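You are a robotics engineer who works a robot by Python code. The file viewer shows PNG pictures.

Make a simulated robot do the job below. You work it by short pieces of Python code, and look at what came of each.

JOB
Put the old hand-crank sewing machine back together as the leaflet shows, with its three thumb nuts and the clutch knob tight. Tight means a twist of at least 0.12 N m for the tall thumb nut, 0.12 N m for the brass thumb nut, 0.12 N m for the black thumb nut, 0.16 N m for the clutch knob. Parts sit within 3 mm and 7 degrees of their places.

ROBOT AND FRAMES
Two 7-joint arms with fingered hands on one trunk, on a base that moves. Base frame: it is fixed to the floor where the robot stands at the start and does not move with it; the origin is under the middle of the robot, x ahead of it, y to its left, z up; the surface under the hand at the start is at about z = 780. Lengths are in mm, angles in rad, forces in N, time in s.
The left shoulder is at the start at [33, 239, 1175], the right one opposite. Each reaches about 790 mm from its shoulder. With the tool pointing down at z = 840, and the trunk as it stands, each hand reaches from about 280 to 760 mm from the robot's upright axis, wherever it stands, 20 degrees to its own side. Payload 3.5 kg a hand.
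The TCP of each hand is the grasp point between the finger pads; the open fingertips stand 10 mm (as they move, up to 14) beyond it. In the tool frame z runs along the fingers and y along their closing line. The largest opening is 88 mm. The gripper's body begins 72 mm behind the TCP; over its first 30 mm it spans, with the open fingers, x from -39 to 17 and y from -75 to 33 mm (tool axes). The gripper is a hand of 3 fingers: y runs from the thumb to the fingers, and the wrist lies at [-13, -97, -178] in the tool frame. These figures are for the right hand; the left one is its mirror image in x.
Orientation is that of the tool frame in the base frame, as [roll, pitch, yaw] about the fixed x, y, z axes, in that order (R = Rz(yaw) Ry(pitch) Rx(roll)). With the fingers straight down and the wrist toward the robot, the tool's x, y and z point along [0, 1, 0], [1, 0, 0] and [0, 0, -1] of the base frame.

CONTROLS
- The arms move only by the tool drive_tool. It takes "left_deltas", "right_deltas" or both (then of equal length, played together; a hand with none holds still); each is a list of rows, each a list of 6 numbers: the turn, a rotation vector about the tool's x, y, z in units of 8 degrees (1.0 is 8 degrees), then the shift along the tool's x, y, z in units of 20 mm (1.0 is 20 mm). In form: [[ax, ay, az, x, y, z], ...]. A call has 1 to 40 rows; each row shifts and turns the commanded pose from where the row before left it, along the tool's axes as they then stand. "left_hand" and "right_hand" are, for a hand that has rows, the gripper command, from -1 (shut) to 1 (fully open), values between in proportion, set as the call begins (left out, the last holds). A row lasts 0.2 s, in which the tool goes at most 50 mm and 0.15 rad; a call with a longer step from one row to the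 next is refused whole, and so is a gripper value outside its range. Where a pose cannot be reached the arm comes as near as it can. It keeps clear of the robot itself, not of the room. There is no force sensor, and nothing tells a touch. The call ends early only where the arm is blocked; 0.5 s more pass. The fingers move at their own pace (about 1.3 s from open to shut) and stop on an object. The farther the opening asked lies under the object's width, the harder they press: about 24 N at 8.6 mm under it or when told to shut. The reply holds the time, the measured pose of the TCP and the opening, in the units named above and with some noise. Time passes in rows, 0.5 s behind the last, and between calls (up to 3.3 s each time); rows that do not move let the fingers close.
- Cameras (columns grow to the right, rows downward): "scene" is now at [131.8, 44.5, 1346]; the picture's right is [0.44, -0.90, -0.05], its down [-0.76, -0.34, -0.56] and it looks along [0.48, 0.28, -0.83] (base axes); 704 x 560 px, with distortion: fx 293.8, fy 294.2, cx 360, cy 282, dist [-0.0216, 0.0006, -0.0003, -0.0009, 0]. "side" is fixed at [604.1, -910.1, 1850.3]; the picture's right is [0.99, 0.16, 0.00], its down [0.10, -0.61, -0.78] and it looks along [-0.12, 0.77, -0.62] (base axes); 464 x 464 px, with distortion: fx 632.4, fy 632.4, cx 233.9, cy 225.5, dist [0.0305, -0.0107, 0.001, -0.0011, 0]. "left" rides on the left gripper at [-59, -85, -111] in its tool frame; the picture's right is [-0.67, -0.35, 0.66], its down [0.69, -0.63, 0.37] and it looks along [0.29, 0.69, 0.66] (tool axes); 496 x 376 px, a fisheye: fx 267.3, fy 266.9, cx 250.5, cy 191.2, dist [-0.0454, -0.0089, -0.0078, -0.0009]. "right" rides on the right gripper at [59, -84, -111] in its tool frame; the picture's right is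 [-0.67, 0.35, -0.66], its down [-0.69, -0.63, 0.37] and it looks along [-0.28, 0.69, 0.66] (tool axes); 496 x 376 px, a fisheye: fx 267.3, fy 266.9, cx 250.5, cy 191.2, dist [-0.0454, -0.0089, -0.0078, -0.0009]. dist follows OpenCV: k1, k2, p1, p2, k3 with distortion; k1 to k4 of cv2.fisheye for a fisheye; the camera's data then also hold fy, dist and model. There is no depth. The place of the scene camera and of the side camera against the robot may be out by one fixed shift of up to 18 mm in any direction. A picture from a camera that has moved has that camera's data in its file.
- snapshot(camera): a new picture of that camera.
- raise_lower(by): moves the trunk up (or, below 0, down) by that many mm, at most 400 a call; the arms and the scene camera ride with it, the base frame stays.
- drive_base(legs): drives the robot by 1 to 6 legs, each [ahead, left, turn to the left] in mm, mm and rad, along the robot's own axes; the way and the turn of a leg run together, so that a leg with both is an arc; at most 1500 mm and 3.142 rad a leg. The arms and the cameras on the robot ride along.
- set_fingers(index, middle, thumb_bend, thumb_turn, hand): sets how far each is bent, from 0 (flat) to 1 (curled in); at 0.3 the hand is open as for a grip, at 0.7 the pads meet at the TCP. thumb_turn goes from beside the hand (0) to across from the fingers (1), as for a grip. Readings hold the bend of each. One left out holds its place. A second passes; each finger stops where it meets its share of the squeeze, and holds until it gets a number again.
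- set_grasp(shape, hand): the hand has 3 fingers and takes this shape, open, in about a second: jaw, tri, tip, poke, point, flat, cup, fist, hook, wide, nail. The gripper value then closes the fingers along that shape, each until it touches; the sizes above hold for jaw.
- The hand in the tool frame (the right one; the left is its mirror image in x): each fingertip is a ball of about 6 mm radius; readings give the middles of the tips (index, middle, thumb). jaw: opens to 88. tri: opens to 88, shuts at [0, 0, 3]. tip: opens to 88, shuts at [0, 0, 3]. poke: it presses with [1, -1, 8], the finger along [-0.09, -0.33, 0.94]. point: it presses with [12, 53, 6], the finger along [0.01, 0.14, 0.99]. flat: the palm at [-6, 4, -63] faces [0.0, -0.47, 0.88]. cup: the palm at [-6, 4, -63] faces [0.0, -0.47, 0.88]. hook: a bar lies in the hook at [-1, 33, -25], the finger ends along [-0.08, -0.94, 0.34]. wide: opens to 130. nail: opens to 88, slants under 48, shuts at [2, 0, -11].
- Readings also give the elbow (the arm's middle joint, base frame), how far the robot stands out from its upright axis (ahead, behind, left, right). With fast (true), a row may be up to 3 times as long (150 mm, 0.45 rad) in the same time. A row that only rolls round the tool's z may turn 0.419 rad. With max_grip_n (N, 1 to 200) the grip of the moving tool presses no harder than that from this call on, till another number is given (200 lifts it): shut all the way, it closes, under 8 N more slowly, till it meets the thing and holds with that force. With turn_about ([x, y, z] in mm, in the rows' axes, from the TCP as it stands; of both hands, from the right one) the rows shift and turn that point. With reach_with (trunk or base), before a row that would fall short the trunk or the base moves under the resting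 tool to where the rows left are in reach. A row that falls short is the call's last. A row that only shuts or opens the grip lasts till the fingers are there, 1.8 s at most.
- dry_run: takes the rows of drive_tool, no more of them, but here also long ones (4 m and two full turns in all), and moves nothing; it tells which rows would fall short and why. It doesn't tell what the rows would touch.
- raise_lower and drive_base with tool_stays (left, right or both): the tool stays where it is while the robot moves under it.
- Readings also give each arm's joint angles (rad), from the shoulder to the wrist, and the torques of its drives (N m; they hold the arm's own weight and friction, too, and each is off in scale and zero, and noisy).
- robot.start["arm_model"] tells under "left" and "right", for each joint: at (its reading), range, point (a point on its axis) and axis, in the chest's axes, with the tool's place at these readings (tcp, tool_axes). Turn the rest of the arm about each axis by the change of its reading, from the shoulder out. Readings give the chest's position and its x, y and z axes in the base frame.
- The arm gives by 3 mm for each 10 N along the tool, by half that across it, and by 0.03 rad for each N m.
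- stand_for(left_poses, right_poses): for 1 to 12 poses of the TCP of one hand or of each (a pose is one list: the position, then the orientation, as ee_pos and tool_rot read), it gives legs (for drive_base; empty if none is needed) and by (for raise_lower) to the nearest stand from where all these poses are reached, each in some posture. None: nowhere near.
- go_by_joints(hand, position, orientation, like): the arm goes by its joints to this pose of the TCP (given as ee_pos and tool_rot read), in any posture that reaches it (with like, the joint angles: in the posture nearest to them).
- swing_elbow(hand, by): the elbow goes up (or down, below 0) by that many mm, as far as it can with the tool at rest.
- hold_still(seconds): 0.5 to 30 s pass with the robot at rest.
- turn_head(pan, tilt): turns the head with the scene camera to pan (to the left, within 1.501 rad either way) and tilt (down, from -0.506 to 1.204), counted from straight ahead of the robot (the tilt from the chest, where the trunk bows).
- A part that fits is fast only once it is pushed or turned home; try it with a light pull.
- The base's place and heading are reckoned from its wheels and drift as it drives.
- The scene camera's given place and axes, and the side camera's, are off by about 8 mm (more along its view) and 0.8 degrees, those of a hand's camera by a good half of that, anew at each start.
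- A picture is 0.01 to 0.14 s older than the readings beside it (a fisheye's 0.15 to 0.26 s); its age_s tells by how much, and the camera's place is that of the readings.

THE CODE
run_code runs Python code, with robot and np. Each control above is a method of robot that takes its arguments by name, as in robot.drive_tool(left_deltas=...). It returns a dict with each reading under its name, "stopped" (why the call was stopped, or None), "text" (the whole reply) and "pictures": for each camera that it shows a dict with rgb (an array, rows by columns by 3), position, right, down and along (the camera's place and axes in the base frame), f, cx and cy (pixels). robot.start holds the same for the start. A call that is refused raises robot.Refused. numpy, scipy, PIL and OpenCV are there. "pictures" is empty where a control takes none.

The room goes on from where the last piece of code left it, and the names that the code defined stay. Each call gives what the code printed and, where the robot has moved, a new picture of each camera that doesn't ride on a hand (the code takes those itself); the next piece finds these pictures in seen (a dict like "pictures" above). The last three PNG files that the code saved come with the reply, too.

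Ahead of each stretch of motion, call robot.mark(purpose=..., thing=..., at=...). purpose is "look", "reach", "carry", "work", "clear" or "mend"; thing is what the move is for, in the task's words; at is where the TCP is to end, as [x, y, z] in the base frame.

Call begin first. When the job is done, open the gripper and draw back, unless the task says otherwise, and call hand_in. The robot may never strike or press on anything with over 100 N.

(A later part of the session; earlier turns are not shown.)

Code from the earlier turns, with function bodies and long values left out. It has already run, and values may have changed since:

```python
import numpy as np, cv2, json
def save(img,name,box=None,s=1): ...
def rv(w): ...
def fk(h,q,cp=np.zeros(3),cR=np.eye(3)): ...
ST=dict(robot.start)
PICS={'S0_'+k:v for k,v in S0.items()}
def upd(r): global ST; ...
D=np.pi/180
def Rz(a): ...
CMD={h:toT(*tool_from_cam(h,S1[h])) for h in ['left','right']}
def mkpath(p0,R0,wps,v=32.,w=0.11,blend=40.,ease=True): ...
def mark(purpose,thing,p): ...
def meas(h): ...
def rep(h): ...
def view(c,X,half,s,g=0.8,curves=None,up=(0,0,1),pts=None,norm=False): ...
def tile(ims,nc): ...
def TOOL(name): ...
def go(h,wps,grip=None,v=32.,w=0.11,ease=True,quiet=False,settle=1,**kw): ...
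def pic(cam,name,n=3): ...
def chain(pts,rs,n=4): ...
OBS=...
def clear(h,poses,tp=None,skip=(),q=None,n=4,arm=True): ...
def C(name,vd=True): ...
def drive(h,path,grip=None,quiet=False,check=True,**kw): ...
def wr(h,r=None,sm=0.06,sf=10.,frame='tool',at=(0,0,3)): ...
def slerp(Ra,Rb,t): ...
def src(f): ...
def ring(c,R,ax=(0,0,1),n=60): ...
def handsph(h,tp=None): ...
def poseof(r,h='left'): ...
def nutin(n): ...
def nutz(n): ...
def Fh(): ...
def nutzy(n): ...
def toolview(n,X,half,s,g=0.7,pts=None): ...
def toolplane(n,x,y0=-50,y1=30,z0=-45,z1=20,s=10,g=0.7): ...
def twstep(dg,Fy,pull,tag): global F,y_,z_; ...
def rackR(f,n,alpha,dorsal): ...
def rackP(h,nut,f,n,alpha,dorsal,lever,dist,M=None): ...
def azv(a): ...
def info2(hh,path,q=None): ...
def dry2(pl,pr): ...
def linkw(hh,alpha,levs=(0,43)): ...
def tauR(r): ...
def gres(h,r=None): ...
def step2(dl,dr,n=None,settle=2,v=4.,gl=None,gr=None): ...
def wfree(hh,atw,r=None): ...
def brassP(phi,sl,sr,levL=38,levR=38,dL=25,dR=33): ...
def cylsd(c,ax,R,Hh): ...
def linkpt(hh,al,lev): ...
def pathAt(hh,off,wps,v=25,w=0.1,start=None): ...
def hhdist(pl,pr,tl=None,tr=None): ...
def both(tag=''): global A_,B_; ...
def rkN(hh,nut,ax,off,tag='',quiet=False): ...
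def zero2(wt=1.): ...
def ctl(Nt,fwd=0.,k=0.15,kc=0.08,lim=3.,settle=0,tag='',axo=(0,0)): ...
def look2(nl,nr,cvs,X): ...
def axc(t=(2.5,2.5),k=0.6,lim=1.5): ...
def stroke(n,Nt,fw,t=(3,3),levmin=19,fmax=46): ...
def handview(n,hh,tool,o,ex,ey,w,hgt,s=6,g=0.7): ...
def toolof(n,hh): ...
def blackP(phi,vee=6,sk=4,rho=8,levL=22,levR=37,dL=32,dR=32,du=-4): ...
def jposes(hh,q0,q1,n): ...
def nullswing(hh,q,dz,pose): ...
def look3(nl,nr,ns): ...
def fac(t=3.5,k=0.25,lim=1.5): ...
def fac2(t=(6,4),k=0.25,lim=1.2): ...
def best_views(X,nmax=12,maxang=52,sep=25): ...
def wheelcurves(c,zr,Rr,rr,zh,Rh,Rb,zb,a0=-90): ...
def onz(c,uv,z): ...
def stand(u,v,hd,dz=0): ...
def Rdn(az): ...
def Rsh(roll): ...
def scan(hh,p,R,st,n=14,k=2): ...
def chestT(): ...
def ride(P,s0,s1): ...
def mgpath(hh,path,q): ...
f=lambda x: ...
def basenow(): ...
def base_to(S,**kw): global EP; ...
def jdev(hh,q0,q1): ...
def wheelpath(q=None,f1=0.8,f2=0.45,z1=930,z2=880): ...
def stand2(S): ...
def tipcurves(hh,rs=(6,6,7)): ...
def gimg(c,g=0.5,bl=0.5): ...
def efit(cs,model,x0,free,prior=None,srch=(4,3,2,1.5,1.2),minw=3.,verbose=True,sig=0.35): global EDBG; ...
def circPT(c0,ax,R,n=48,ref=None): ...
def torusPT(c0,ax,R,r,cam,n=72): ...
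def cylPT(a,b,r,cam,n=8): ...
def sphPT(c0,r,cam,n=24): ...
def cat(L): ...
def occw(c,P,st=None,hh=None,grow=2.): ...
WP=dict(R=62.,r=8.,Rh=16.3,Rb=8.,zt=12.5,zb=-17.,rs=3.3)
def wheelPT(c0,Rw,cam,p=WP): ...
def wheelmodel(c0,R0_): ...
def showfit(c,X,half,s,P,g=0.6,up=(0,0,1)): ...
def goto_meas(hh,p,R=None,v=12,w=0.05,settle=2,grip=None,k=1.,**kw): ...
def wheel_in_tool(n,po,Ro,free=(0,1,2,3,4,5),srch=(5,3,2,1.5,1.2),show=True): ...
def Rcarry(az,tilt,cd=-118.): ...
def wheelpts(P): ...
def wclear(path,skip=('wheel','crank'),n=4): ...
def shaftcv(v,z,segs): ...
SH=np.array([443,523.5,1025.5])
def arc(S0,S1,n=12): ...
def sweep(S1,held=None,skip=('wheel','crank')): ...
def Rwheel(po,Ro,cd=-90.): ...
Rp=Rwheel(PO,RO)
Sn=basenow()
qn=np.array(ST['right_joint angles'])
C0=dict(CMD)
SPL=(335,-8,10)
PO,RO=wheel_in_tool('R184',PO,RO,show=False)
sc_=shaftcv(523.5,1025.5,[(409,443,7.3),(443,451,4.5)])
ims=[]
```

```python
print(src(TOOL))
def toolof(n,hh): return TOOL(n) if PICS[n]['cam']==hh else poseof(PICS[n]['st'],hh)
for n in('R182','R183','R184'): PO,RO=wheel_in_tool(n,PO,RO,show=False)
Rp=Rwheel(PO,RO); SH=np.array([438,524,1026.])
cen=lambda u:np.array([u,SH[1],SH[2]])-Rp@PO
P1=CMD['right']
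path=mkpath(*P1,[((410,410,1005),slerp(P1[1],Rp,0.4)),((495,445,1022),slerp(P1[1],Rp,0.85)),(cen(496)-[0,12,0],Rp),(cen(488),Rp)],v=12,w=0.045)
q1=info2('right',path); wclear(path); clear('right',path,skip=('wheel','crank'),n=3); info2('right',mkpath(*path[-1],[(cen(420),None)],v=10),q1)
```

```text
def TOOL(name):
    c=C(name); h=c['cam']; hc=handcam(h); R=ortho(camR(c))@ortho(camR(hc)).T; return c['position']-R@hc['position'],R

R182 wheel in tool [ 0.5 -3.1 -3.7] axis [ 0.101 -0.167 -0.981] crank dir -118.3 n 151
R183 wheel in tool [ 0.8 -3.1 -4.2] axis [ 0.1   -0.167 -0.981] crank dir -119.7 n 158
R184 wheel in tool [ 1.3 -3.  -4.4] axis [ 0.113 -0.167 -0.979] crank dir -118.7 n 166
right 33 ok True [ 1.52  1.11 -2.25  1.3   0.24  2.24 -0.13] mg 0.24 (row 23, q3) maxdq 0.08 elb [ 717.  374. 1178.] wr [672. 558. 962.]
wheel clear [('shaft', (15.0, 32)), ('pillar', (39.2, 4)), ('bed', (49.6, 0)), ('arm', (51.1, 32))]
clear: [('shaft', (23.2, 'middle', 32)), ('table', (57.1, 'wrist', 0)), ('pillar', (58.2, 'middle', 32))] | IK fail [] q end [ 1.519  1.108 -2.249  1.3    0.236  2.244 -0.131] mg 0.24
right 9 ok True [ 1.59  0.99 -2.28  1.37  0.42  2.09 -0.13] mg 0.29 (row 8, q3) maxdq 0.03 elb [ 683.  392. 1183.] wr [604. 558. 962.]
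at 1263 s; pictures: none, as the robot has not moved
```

```python
drive('right',path+[path[-1]]*2); print(ST['right_fingertips'],ST['right_width'])
pic('right','R185',2); PO,RO=wheel_in_tool('R185',PO,RO,show=False); pic('scene','S63',3); pic('side','D9',3)
def wheelw(n,po=None,Ro=None):
    p_,R_=TOOL(n); return p_+R_@(PO if po is None else po),R_@(RO if Ro is None else Ro)
def showall(ns,nr,X,half=50,s=5,sh=None,nc=3):
    c0,Rw=wheelw(nr); sh=SH if sh is None else sh; ims=[]
    for n in ns:
        c=C(n); cv=shaftcv(sh[1],sh[2],[(sh[0]-34,sh[0],7.3),(sh[0],sh[0]+8,4.5)])+[wheelPT(c0,Rw,c['position'])[0],ring(c0-Rw[:,2]*17,16.8,Rw[:,2]),ring(c0-Rw[:,2]*17,7.75,Rw[:,2])]
        im=view(n,X,half,s,0.55,cv); cv2.putText(im,n,(4,16),0,.5,(255,0,0),1); ims.append(im)
    save(tile(ims,nc),'a.png')
print(wheelw('R185')[0],wheelw('R185')[1][:,2]); showall(['S63','R185','D9'],'R185',(460,524,1026),half=60,s=4)
```

```text
right t 1271.2 pos [ 484.696  524.73  1025.6  ] err [ 1.657 -0.071 -2.652] rot err deg [ 0.073  0.434 -0.21 ] w 26.1 q [1.443, 1.162, -2.101, 1.33, 0.211, 2.147, -0.049] elb [ 733.  361. 1170.] chest z 1163.0
[[5.1, 17.4, 3.7], [-9.0, 18.6, 2.9], [0.5, -21.3, 2.1]] 26.1
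R185 wheel in tool [ 1.6 -2.3 -4.3] axis [ 0.15  -0.162 -0.975] crank dir -117.7 n 175
[ 487.869  521.896 1025.432] [ 0.999 -0.04  -0.001]
at 1271 s; pictures: scene, side, a.png
```

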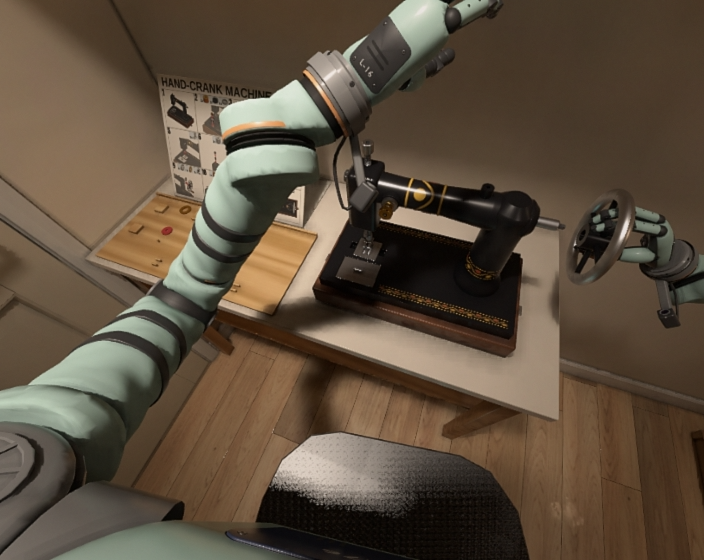

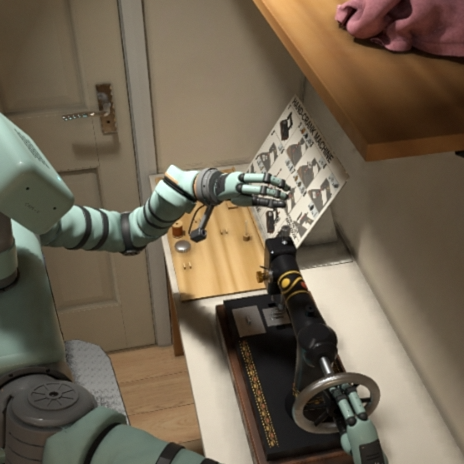

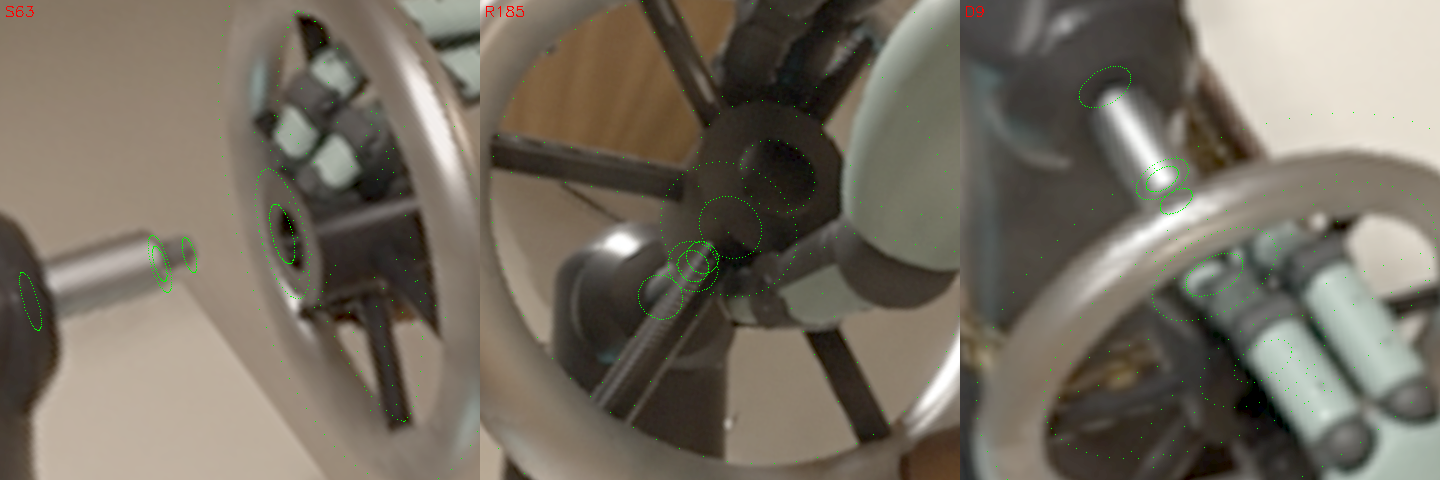

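```python
save(tile([view('S63',(450,524,1026),(55,40),6,0.55),view('R185',(425,524,1022),(55,40),6,0.5),view('D9',(425,524,1026),(55,40),6,0.5),view('D8',(425,524,1026),(55,40),6,0.5)],2),'a.png'); print(C('R185')['position'])
```

```text
[611.074 468.774 966.799]
at 1271 s; pictures: a.png
```

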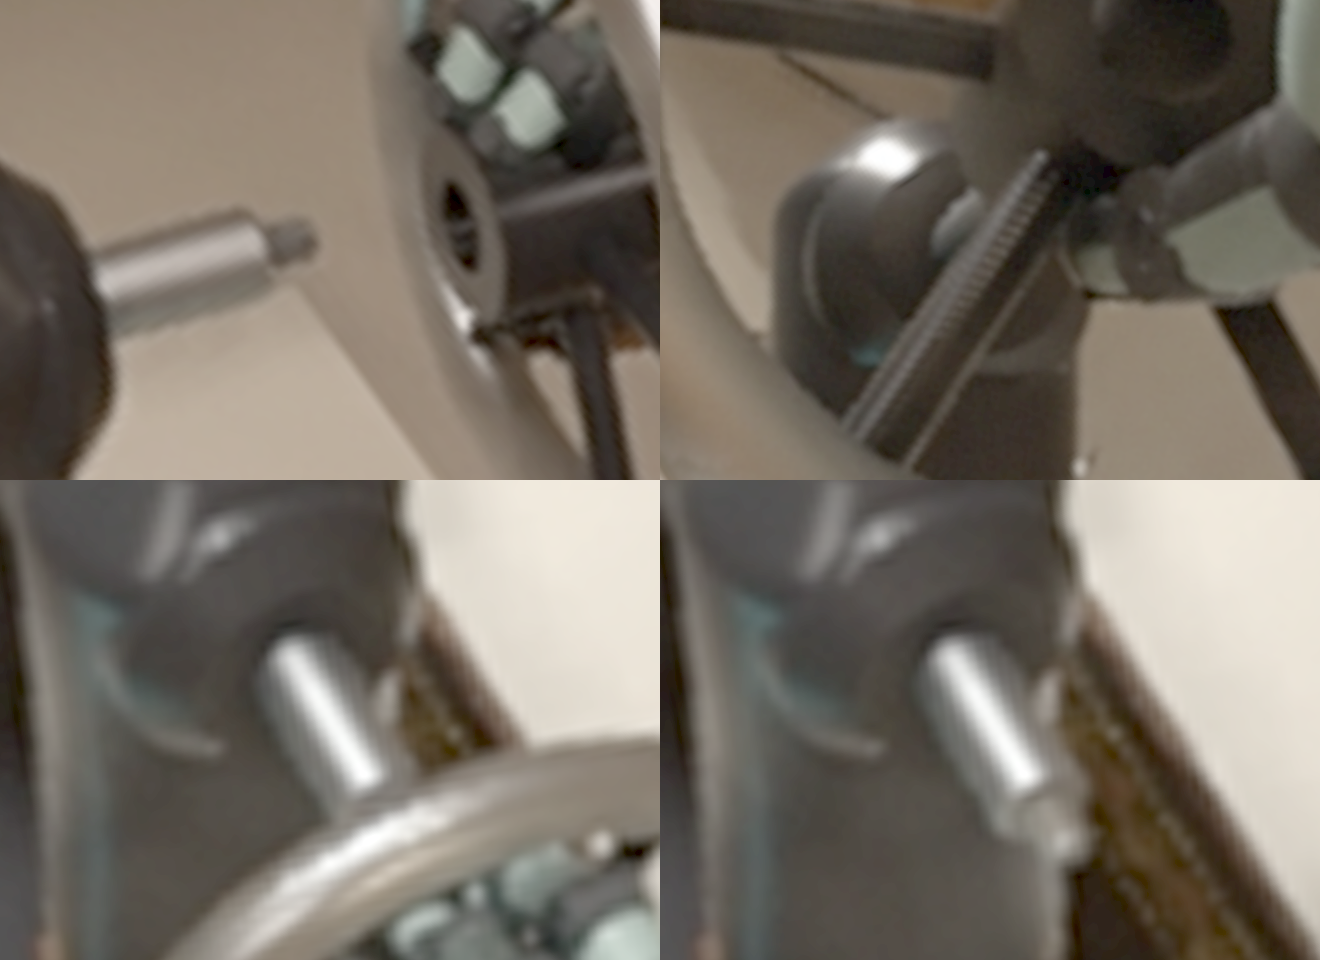

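```python
SD=dict(R=7.3,Rs=4.0,Ls=8.,L=32.)
def shaftPT(s,cam,p=SD,base=False,l0=24):
    U=np.array([1.,0,0]); L=[cylPT(s-U*l0,s-U*2,p['R'],cam,10),cylPT(s+U*3,s+U*(p['Ls']-1.5),p['Rs'],cam,3)]
    d=cam-s; sg=np.sign(d[0]); d[0]=0; d/=np.linalg.norm(d)
    for cc,R in((s,p['R']),(s+U*p['Ls'],p['Rs'])):
        P,T,er=circPT(cc,U,R,16,ref=d); k=(er@d*(-sg)>0.05)&((abs(er@d)<0.8)|(R==p['Rs'])); L.append((P[k],T[k]))
    if base:
        P,T,er=circPT(s-U*p['L'],U,p['R'],16,ref=d); k=er@d>0.2; L.append((P[k],T[k]))
    return cat(L)
def vax(c,X):
    a=X-c['position']; a/=np.linalg.norm(a); ex=np.cross(a,[0,0,1.]); ex/=np.linalg.norm(ex); return ex,np.cross(a,ex),a
def fit_shaft(ns,s0,free=(0,1),base=False,x0=None,srch=(3,2,1.5,1.2),l0=24):
    cs=[C(n) for n in ns]; ex,ey,a=vax(cs[0],s0)
    def m(x,c,k): return shaftPT(s0+ex*x[0]+ey*x[1],c['position'],dict(R=x[2],Rs=x[3],Ls=x[4],L=x[5]),base,l0)
    x=efit(cs,m,[0,0,SD['R'],SD['Rs'],SD['Ls'],SD['L']] if x0 is None else x0,free,srch=srch,minw=1.5); return s0+ex*x[0]+ey*x[1],x,m(x,cs[0],0)[0]
def fit_wheel2(n,c0,Rw,srch=(3,2,1.5,1.2),free=(0,1),x0=None):
    c=C(n); ex,ey,a=vax(c,c0)
    def m(x,c,k):
        P,T=wheelPT(c0+ex*x[0]+ey*x[1],rv(np.array([0,x[2],x[3]])*D)@Rw,c['position'],dict(WP,zb=x[4])); return P,T,occw(c,P,hh='right',grow=3)
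    x=efit([c],m,[0,0,0,0,WP['zb']] if x0 is None else x0,free,srch=srch,minw=1.5); return c0+ex*x[0]+ey*x[1],x,m(x,c,0)[0]
c0,Rw=wheelw('R185')
sS,xs,Ps=fit_shaft(['S63'],SH+[-1,0,0.5],free=(0,1,2,3,4)); wS,xw,Pw=fit_wheel2('S63',c0,Rw,free=(0,1,2,3,4))
SD.update(R=xs[2],Rs=xs[3],Ls=xs[4])
sD,xd,Pd=fit_shaft(['D8'],np.array([443,524.5,1025.5]),free=(0,1,5),base=True); wD,xw2,Pw2=fit_wheel2('D9',c0+[5,1,-1],Rw,free=(0,1,2,3),srch=(5,3,2,1.5,1.2))
save(tile([view('S63',(460,524,1026),(70,80),4.7,0.55,[Ps,Pw]),view('D9',(460,524,1026),(70,80),4.7,0.5,[Pd,Pw2])],2),'a.png')
```

```text
fit [-0.26  0.78  6.17  5.31  9.07 32.  ] sd [0.46 0.2  0.19 0.44 0.69] n 34 / 37 med 0.07
fit [  1.34   1.26  -1.96  -0.7  -15.82] sd [0.12 0.16 0.17 0.19 0.19] n 187 / 270 med 0.31
fit [ 2.73 -0.11  6.17  5.31  9.07 33.87] sd [0.32 0.42 0.92] n 38 / 44 med 0.27
fit [ -3.45   5.56  -0.17   0.94 -17.  ] sd [0.14 0.13 0.19 0.26] n 168 / 270 med 0.19
at 1271 s; pictures: a.png
```

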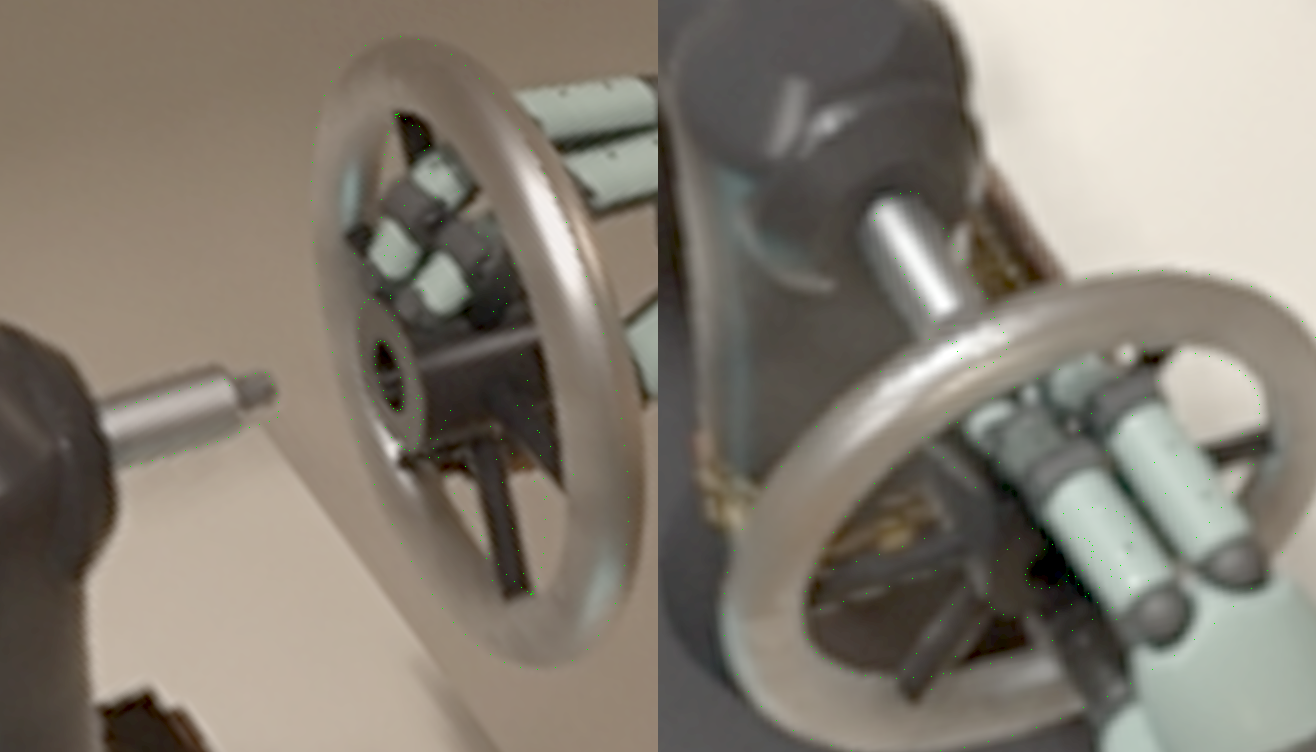

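```python
def vray(n,X,half,s,xy):
    c=C(n); X=np.array(X,float); ex,ey,a=vax(c,X); P=X+ex*(xy[0]/s-half[0])+ey*(xy[1]/s-half[1]); d=P-c['position']; return c['position'],d/np.linalg.norm(d)
def near(r,P): o,d=r; return o+d*((P-o)@d)
def reloff(rows,pr=None):
    """rows: (view dir, apparent offset perpendicular to it, sigma)"""
    A=np.zeros((3,3)); b=np.zeros(3)
    for d,o,sg in rows: M=(np.eye(3)-np.outer(d,d))/sg**2; A+=M; b+=M@o
    x=np.linalg.solve(A,b); print('offset',x.round(1),'sd',np.sqrt(np.diag(np.linalg.inv(A))).round(1),'res',[((o-x)-d*((o-x)@d)).round(1) for d,o,sg in rows]); return x
U=np.array([1.,0,0]); bi=c0-Rw[:,2]*16.5
rS=vray('S63',(450,524,1026),(55,40),6,(261,250.5)); rB=vray('S63',(450,524,1026),(55,40),6,(462,226))
oS=near(rS,SH)-SH-(near(rB,bi)-bi); print('scene: shaft-off',(near(rS,SH)-SH).round(1),'bore-off',(near(rB,bi)-bi).round(1),'wheel fit off',(wS-c0).round(1))
rD=vray('D8',(425,524,1026),(55,40),6,(1042-660,800-480)); k=np.array([5,1,-1.])
oD=near(rD,SH+k)-SH-(wD-c0); print('side: shaft-off',(near(rD,SH+k)-SH).round(1),'fit',(sD-SH).round(1),'wheel off',(wD-c0).round(1))
x=reloff([(rS[1],oS,0.5),(rD[1],oD,0.8)])
print('shaft in hand-cam frame',SH+x,'bore inner end',bi)
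sh=SH+x
cv=[ring(sh-U*32,7.3,U),ring(sh-U*32,22,U),ring(sh-U*35,22,U),ring(sh,7.3,U)]
save(tile([view('R185',(425,524,1022),(55,40),9,0.5,cv,norm=97)],1),'a.png')
```

```text
scene: shaft-off [-0.1  0.9  1. ] bore-off [ 1.5 -1.9 -1.3] wheel fit off [ 0.8 -1.3 -1. ]
side: shaft-off [ 5.3  1.  -1.2] fit [ 6.1  3.  -0.4] wheel off [ 7.4 -4.1 -4.3]
offset [-1.5  4.1  2. ] sd [0.5 0.7 0.8] res [array([ 0.3, -0.4, -0.4]), array([-0.8,  1.1,  0.9])]
shaft in hand-cam frame [ 436.484  528.117 1027.961] bore inner end [ 471.382  522.554 1025.449]
at 1271 s; pictures: a.png
```

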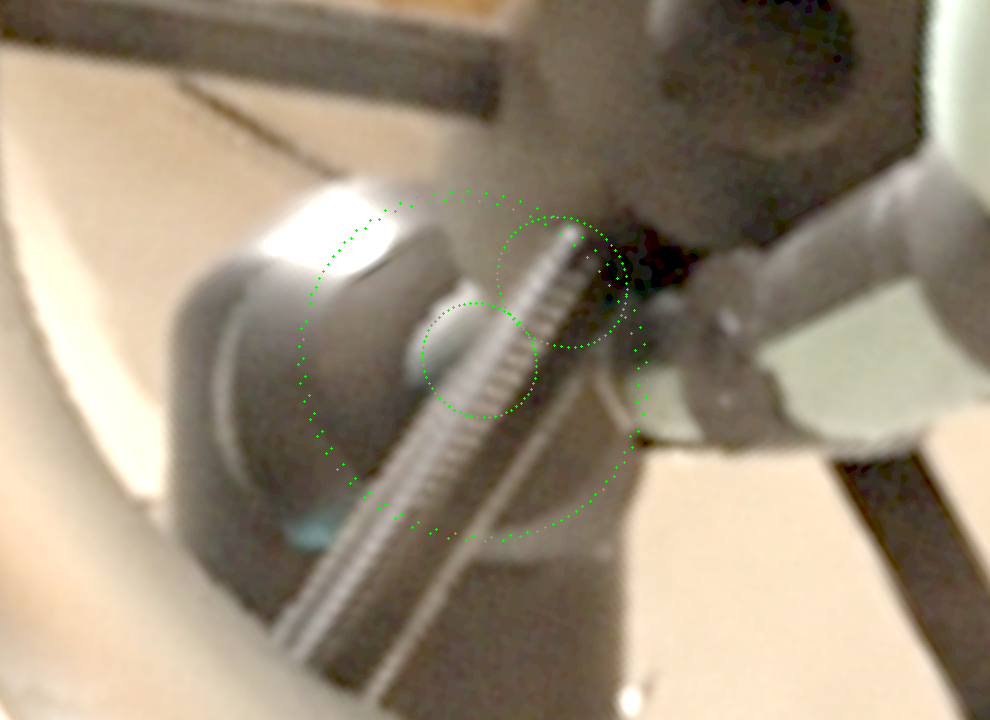

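```python
SH=np.array([436.5,527.3,1027.8])
def align_move(c0,Rw,target,zb=-16.5,v=5,via=None,kang=1.,settle=2):
    """move so that the part's inner end goes to target and its axis along +u"""
    b=c0+Rw[:,2]*zb; ax=np.cross(Rw[:,2],U); Q=rv(ax*kang); p,R=CMD['right']; d=np.array(target)-b
    pn=b+Q@(p-b)+d; wps=[(pn,Q@R)]
    if via is not None: wps=[(pn+U*via,Q@R)]+wps
    print('move',d.round(1),'turn',(ax/D).round(1)); return go('right',wps,v=v,w=0.03,settle=settle)
align_move(c0,Rw,SH+[12.5,0,0],via=10)
pic('right','R186',2); PO,RO=wheel_in_tool('R186',PO,RO,show=False); pic('scene','S64',4); pic('side','D10',4)
c0,Rw=wheelw('R186'); bi=c0-Rw[:,2]*16.5; print(bi,Rw[:,2])
wS,xw,Pw=fit_wheel2('S64',c0,Rw,free=(0,1,2,3,4)); wD,xw2,Pw2=fit_wheel2('D10',c0+[7,-4,-4],Rw,free=(0,1,2,3),srch=(5,3,2,1.5,1.2))
print((wS-c0).round(1),(wD-c0).round(1))
save(tile([view('S64',(440,526,1027),(40,30),8,0.55),view('R186',(425,526,1027),(40,30),8,0.5,[ring(SH-U*32,7.3,U)],norm=97)],2),'a.png')
```

```text
move [-22.4   4.7   2.4] turn [ 0.  -0.1  2.3]
right t 1273.1 pos [ 461.716  530.658 1029.4  ] err [ 1.16   0.649 -1.215] rot err deg [ 0.027 -0.087 -0.306] w 26.2 q [1.466, 1.108, -2.093, 1.297, 0.232, 2.122, -0.007] elb [ 720.  371. 1171.] chest z 1163.0
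R186 wheel in tool [ 1.6 -2.3 -4.2] axis [ 0.15  -0.16  -0.976] crank dir -117.7 n 173
[ 451.103  528.587 1028.55 ] [ 1.    -0.002  0.007]
fit [  1.54   1.34  -0.35   1.04 -17.89] sd [0.11 0.14 0.14 0.16 0.18] n 197 / 270 med 0.17
fit [ -0.72  -0.76  -0.16   0.58 -17.  ] sd [0.15 0.13 0.2  0.29] n 171 / 270 med 0.20
[ 1.  -1.4 -1.1] [ 6.1 -4.4 -3.5]
at 1273 s; pictures: scene, side, a.png
```

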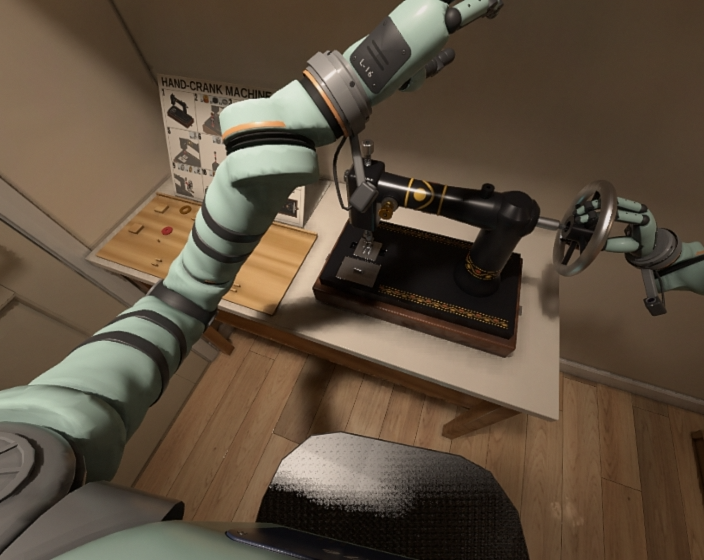

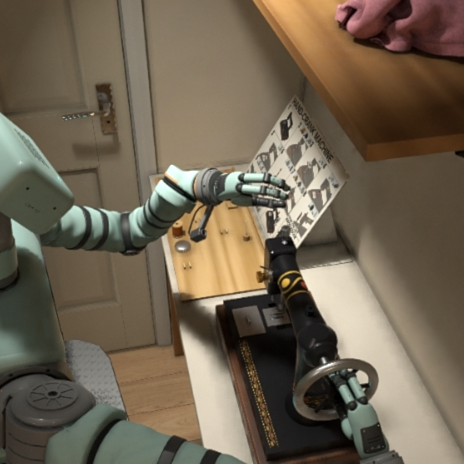

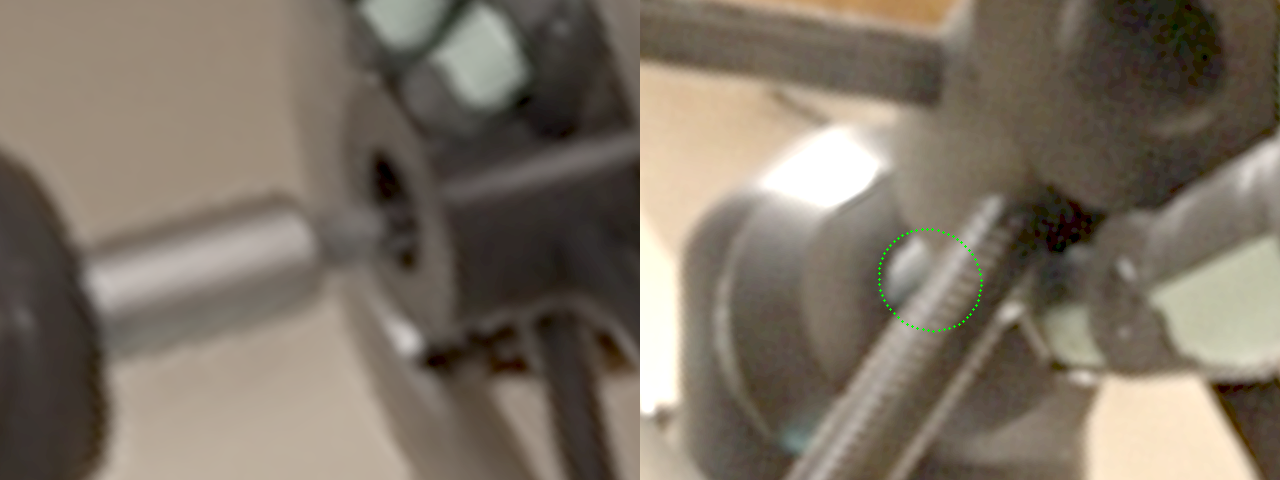

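```python
zero2(1.)
mark('work','handwheel',CMD['right'][0]-U*45)
def frc(): 
    F=wr('right',frame='table',at=(0,0,5))[0]; print('F',F,'tips',ST['right_fingertips'],'w',ST['right_width']); return F
p,R=CMD['right']; go('right',[(p+[-5,-0.3,-0.9],None),(p+[-19,-0.3,-0.9],None)],v=3,ease=False,settle=1); frc()
pic('right','R187',2); PO,RO=wheel_in_tool('R187',PO,RO,show=False); pic('scene','S65',3)
c0,Rw=wheelw('R187'); bi=c0-Rw[:,2]*16.5; print(bi,Rw[:,2])
save(tile([view('S65',(440,526,1027),(40,30),8,0.55),view('R187',(425,526,1027),(40,30),8,0.5,[ring(SH-U*32,7.3,U)],norm=97)],2),'a.png')
```

```text
right t 1275.1 pos [ 447.719  529.488 1029.5  ] err [ 6.163 -0.221 -0.215] rot err deg [ 0.01   0.027 -0.423] w 26.1 q [1.484, 1.068, -2.121, 1.3, 0.278, 2.094, -0.017] elb [ 705.  379. 1170.] chest z 1166.3
F [10.3 -0.6 -0.1] tips [[5.1, 17.4, 3.7], [-8.9, 18.1, 2.7], [0.5, -21.3, 2.1]] w 26.1
R187 wheel in tool [ 2.1 -2.8 -6.1] axis [ 0.15  -0.158 -0.976] crank dir -118.4 n 157
[ 438.14   529.886 1027.677] [ 1.    -0.004  0.009]
at 1275 s; pictures: scene, side, a.png
```

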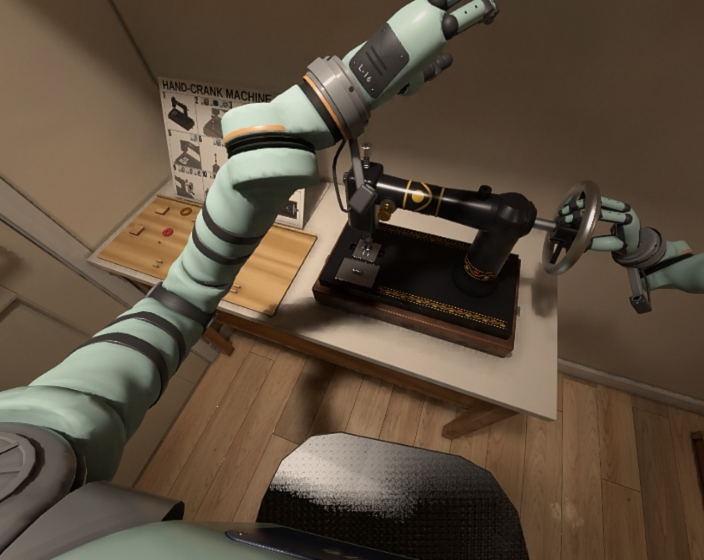

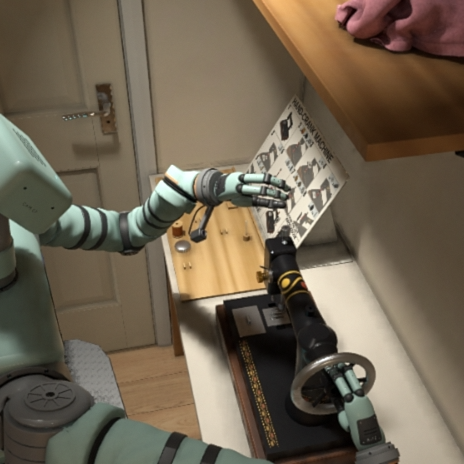

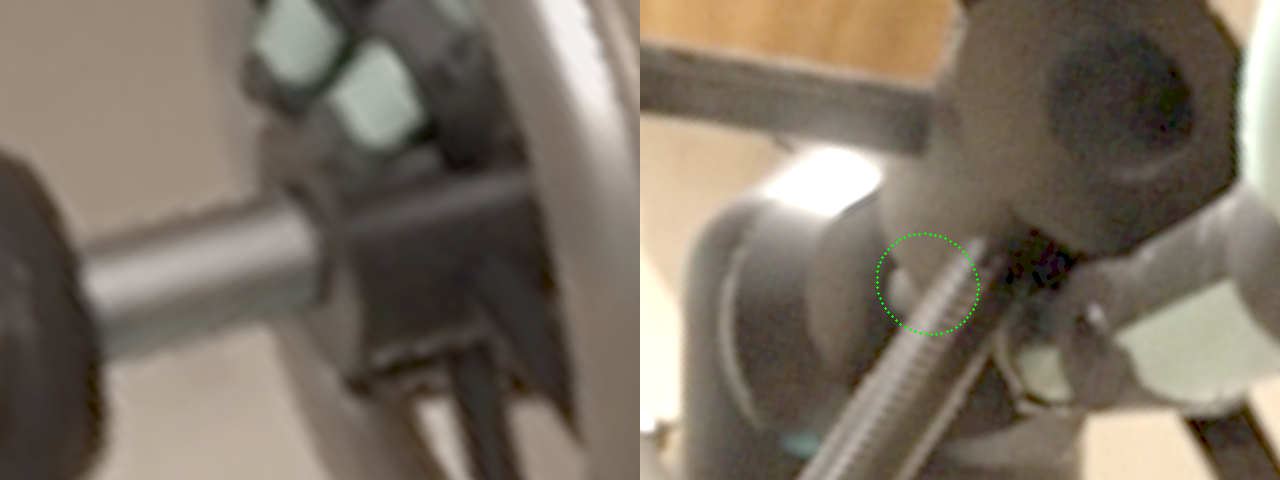

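```python
p,R=CMD['right']; go('right',[(p+[2.5,-0.3,0],None),(p+[2.5,-2.2,-0.3],None),(p+[1.5,-2.2,-0.3],None)],v=1.2,ease=False,settle=1); frc()
pic('right','R188',2); PO,RO=wheel_in_tool('R188',PO,RO,show=False); pic('scene','S66',3)
c0,Rw=wheelw('R188'); bi=c0-Rw[:,2]*16.5; print(bi,Rw[:,2])
save(tile([view('S66',(440,526,1027),(40,30),8,0.55),view('R188',(425,526,1027),(40,30),8,0.5,[ring(SH-U*32,7.3,U)],norm=97)],2),'a.png')
```

```text
right t 1276.5 pos [ 447.064  528.879 1028.   ] err [ 4.008  1.37  -1.415] rot err deg [-0.007  0.14  -0.31 ] w 27.2 q [1.482, 1.077, -2.119, 1.318, 0.276, 2.087, -0.023] elb [ 709.  377. 1174.] chest z 1164.9
F [ 8.1  2.5 -0.4] tips [[4.4, 16.6, 2.6], [-9.0, 18.8, 2.7], [-0.7, -21.2, 1.6]] w 27.2
R188 wheel in tool [ 1.3 -2.9 -6.1] axis [ 0.213 -0.175 -0.961] crank dir -119.3 n 172
[ 437.602  527.898 1028.795] [ 0.998 -0.068 -0.01 ]
at 1277 s; pictures: scene, side, a.png
```

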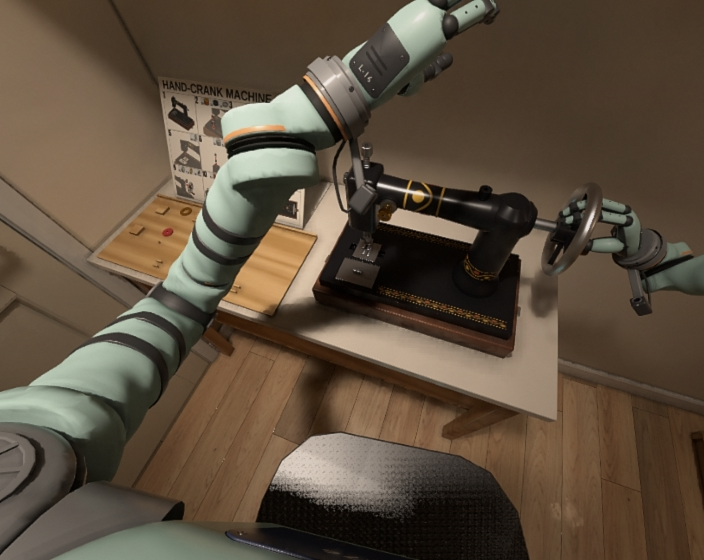

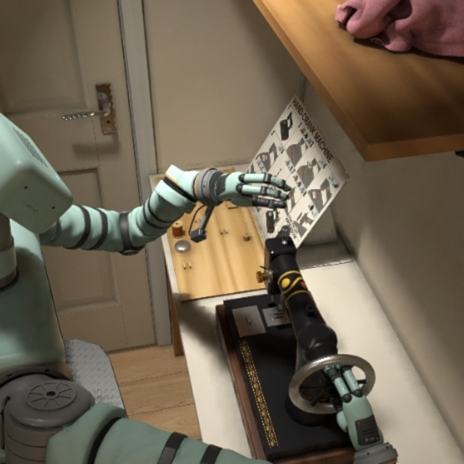

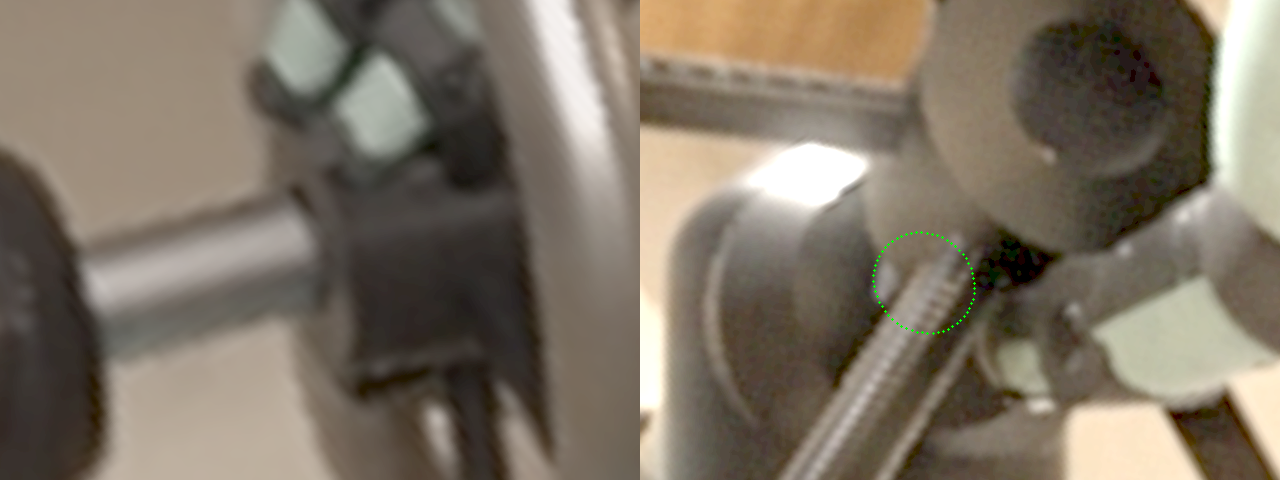

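```python
p,R=CMD['right']; pm,Rm=meas('right')
b=c0-Rw[:,2]*16.5; Q=rv(np.cross(Rw[:,2],U))
# unloaded, the hand returns to its aim (less its usual lag); work out where the hub then stands
lag=np.array([1.2,0.3,-0.8]); bfree=b+(p+lag-pm)
tgt=np.array([440.5,527.3,1027.6]); pn=bfree+Q@(p-bfree)+(tgt-bfree); print((pn-p).round(1))
go('right',[(p+[5,0,0],None),(pn,Q@R)],v=3,w=0.025,ease=False,settle=2); frc()
pic('right','R189',2); PO,RO=wheel_in_tool('R189',PO,RO,show=False); pic('scene','S67',4)
c0,Rw=wheelw('R189'); bi=c0-Rw[:,2]*16.5; print(bi,Rw[:,2])
save(tile([view('S67',(440,526,1027),(30,22.5),10.6,0.55),view('R189',(425,526,1027),(40,30),8,0.5,[ring(SH-U*32,7.3,U),ring(SH-U*32,16.8,U),ring(SH-U*36,28,U)],norm=97)],2),'a.png')
```

```text
[ 5.6  1.  -1.7]
right t 1278.0 pos [ 449.101  528.331 1026.3  ] err [ 0.405 -0.21  -1.384] rot err deg [-0.028  0.393 -0.303] w 26.5 q [1.456, 1.042, -2.086, 1.225, 0.175, 2.18, 0.003] elb [ 700.  381. 1162.] chest z 1164.9
F [ 0.3 -0.2 -0.2] tips [[5.3, 18.1, 2.9], [-10.2, 17.6, 3.5], [-0.1, -21.2, 1.9]] w 26.5
R189 wheel in tool [ 1.9 -2.9 -5.7] axis [ 0.165 -0.184 -0.969] crank dir -118.3 n 157
[ 439.941  528.593 1026.146] [ 0.998  0.055 -0.012]
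at 1278 s; pictures: scene, side, a.png
```

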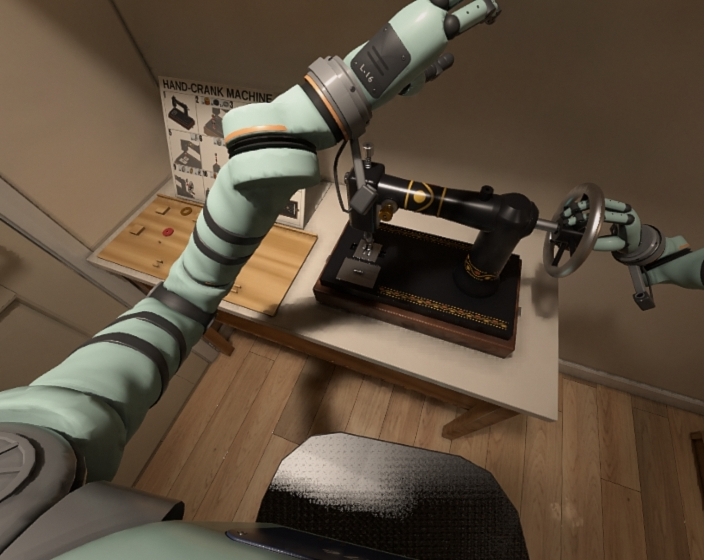

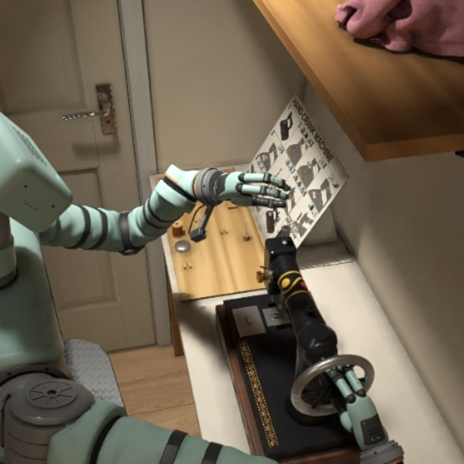

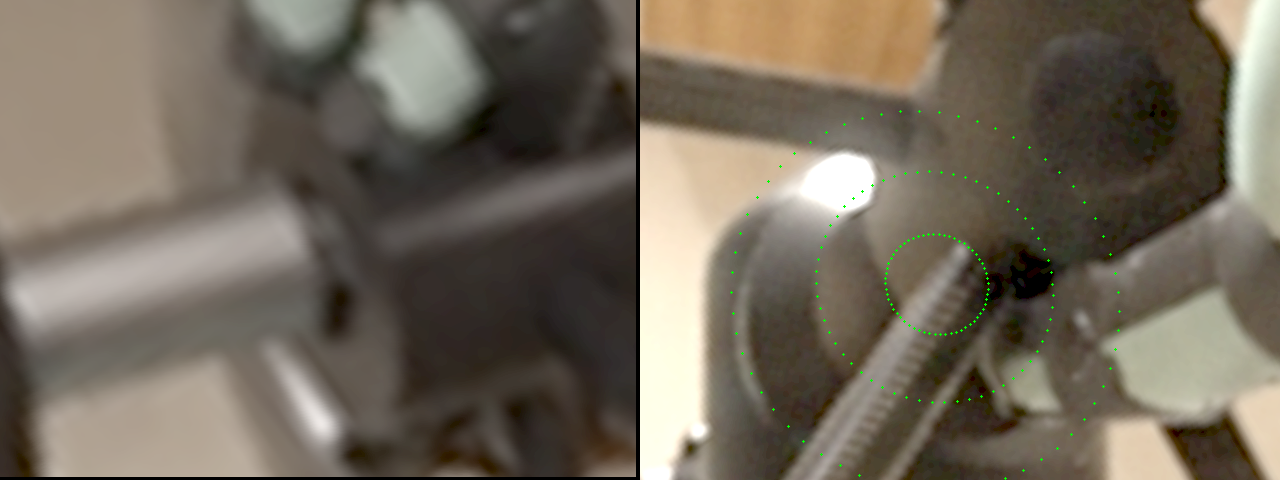

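```python
align_move(c0,Rw,(439.3,527.5,1027.7),v=2)
def chk(nr,ns):
    global PO,RO,c0,Rw,bi
    pic('right',nr,2); PO,RO=wheel_in_tool(nr,PO,RO,show=False); pic('scene',ns,4)
    c0,Rw=wheelw(nr); bi=c0-Rw[:,2]*16.5; print(bi,Rw[:,2])
    save(tile([view(ns,(440,526,1027),(30,22.5),10.6,0.55),view(nr,(425,526,1027),(40,30),8,0.5,[ring(SH-U*32,7.3,U),ring(SH-U*32,16.8,U),ring(SH-U*36,28,U)],norm=97)],2),'a.png')
chk('R190','S68')
```

```text
move [-0.6 -1.1  1.6] turn [ 0.  -0.7 -3.1]
right t 1279.3 pos [ 447.966  527.581 1027.6  ] err [-0.053  0.611 -1.745] rot err deg [ 0.107  0.181 -0.074] w 26.5 q [1.484, 1.08, -2.114, 1.304, 0.25, 2.089, 0.002] elb [ 706.  374. 1172.] chest z 1164.9
R190 wheel in tool [ 1.9 -2.9 -5.6] axis [ 0.163 -0.184 -0.969] crank dir -118.3 n 164
[ 436.941  526.975 1027.559] [1.    0.004 0.005]
at 1279 s; pictures: scene, side, a.png
```

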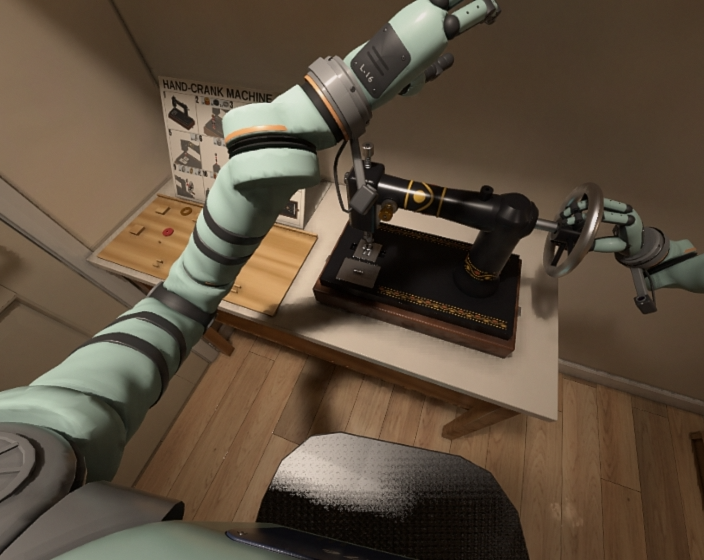

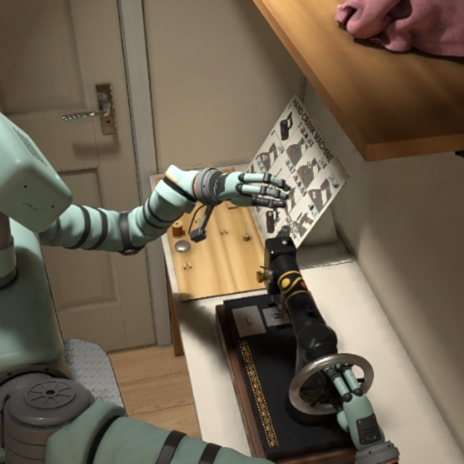

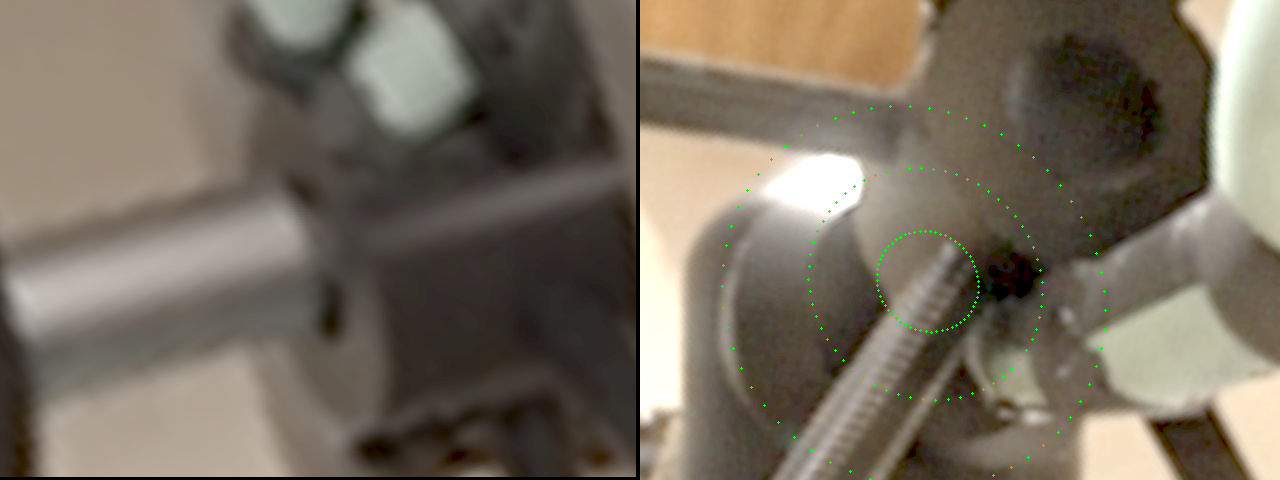

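```python
p,R=CMD['right']; go('right',[(p+[-1,0.1,0.5],None),(p+[-6,0.1,0.5],None)],v=1.7,ease=False,settle=1); frc(); chk('R191','S69')
```

```text
right t 1280.6 pos [ 447.709  527.463 1029.   ] err [ 5.689  0.393 -0.845] rot err deg [ 0.126  0.068 -0.129] w 26.7 q [1.485, 1.077, -2.114, 1.309, 0.26, 2.077, 0.003] elb [ 708.  376. 1174.] chest z 1165.4
F [9.1 0.3 1.3] tips [[5.3, 18.1, 2.9], [-8.5, 18.8, 2.4], [-0.1, -21.2, 1.9]] w 26.7
R191 wheel in tool [ 2.3 -2.4 -6.2] axis [ 0.203 -0.173 -0.964] crank dir -118.6 n 168
[ 437.299  526.177 1026.291] [ 0.999 -0.04   0.014]
at 1281 s; pictures: scene, side, a.png
```

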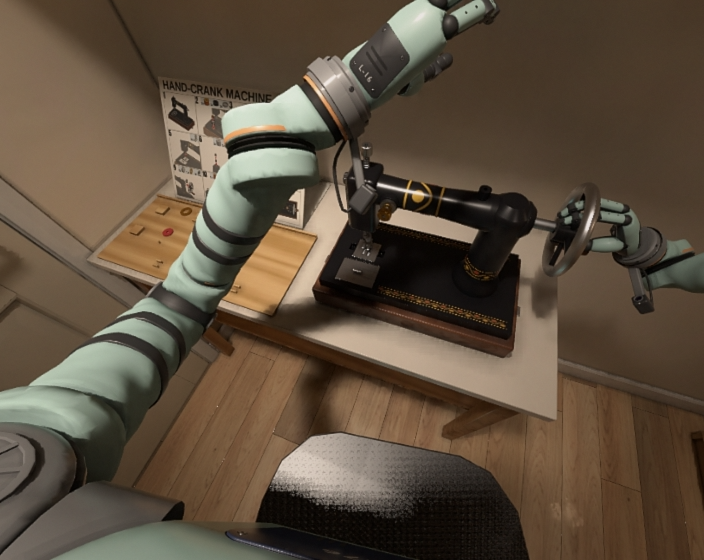

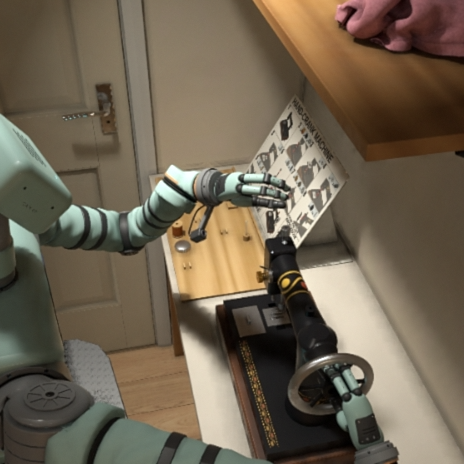

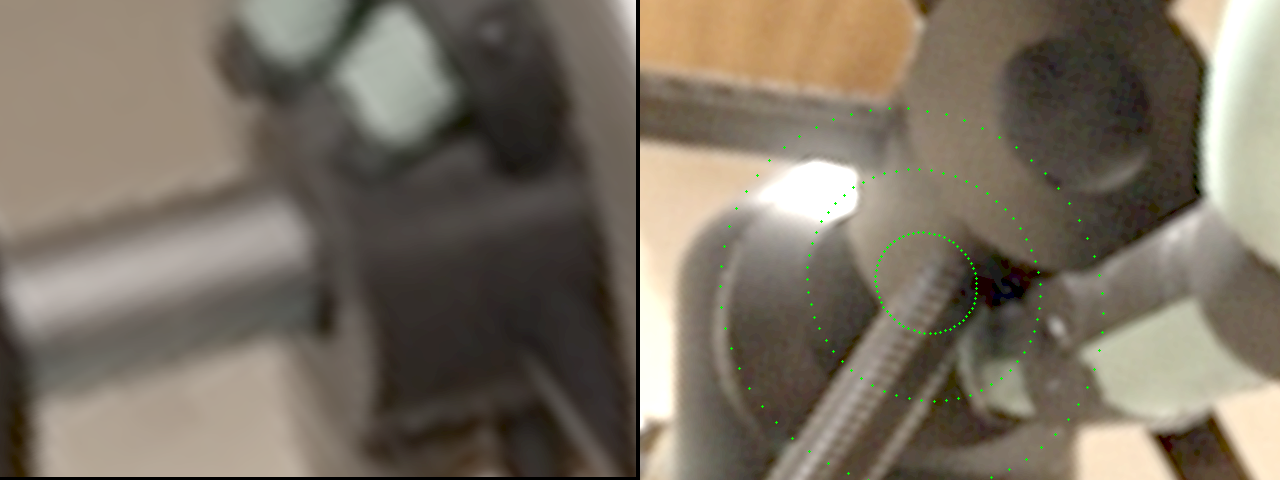

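```python
p,R=CMD['right']; go('right',[(p+[3.7,0,0],None,2),(p+[3.7,2.4,0],None,0.6)],v=1.,ease=False,settle=1); frc(); chk('R192','S70')
```

```text
right t 1282.1 pos [ 447.064  529.734 1028.1  ] err [ 1.344  0.263 -1.745] rot err deg [ 0.004  0.106 -0.073] w 26.2 q [1.478, 1.073, -2.105, 1.29, 0.25, 2.091, 0.009] elb [ 707.  378. 1170.] chest z 1166.1
F [ 2.7 -0.8 -0.1] tips [[5.3, 18.1, 2.9], [-8.5, 18.8, 2.4], [-0.1, -21.2, 1.9]] w 26.2
R192 wheel in tool [ 2.  -2.7 -5.8] axis [ 0.172 -0.18  -0.969] crank dir -118.9 n 171
[ 438.421  526.29  1028.019] [ 1.    -0.008  0.006]
at 1282 s; pictures: scene, side, a.png
```

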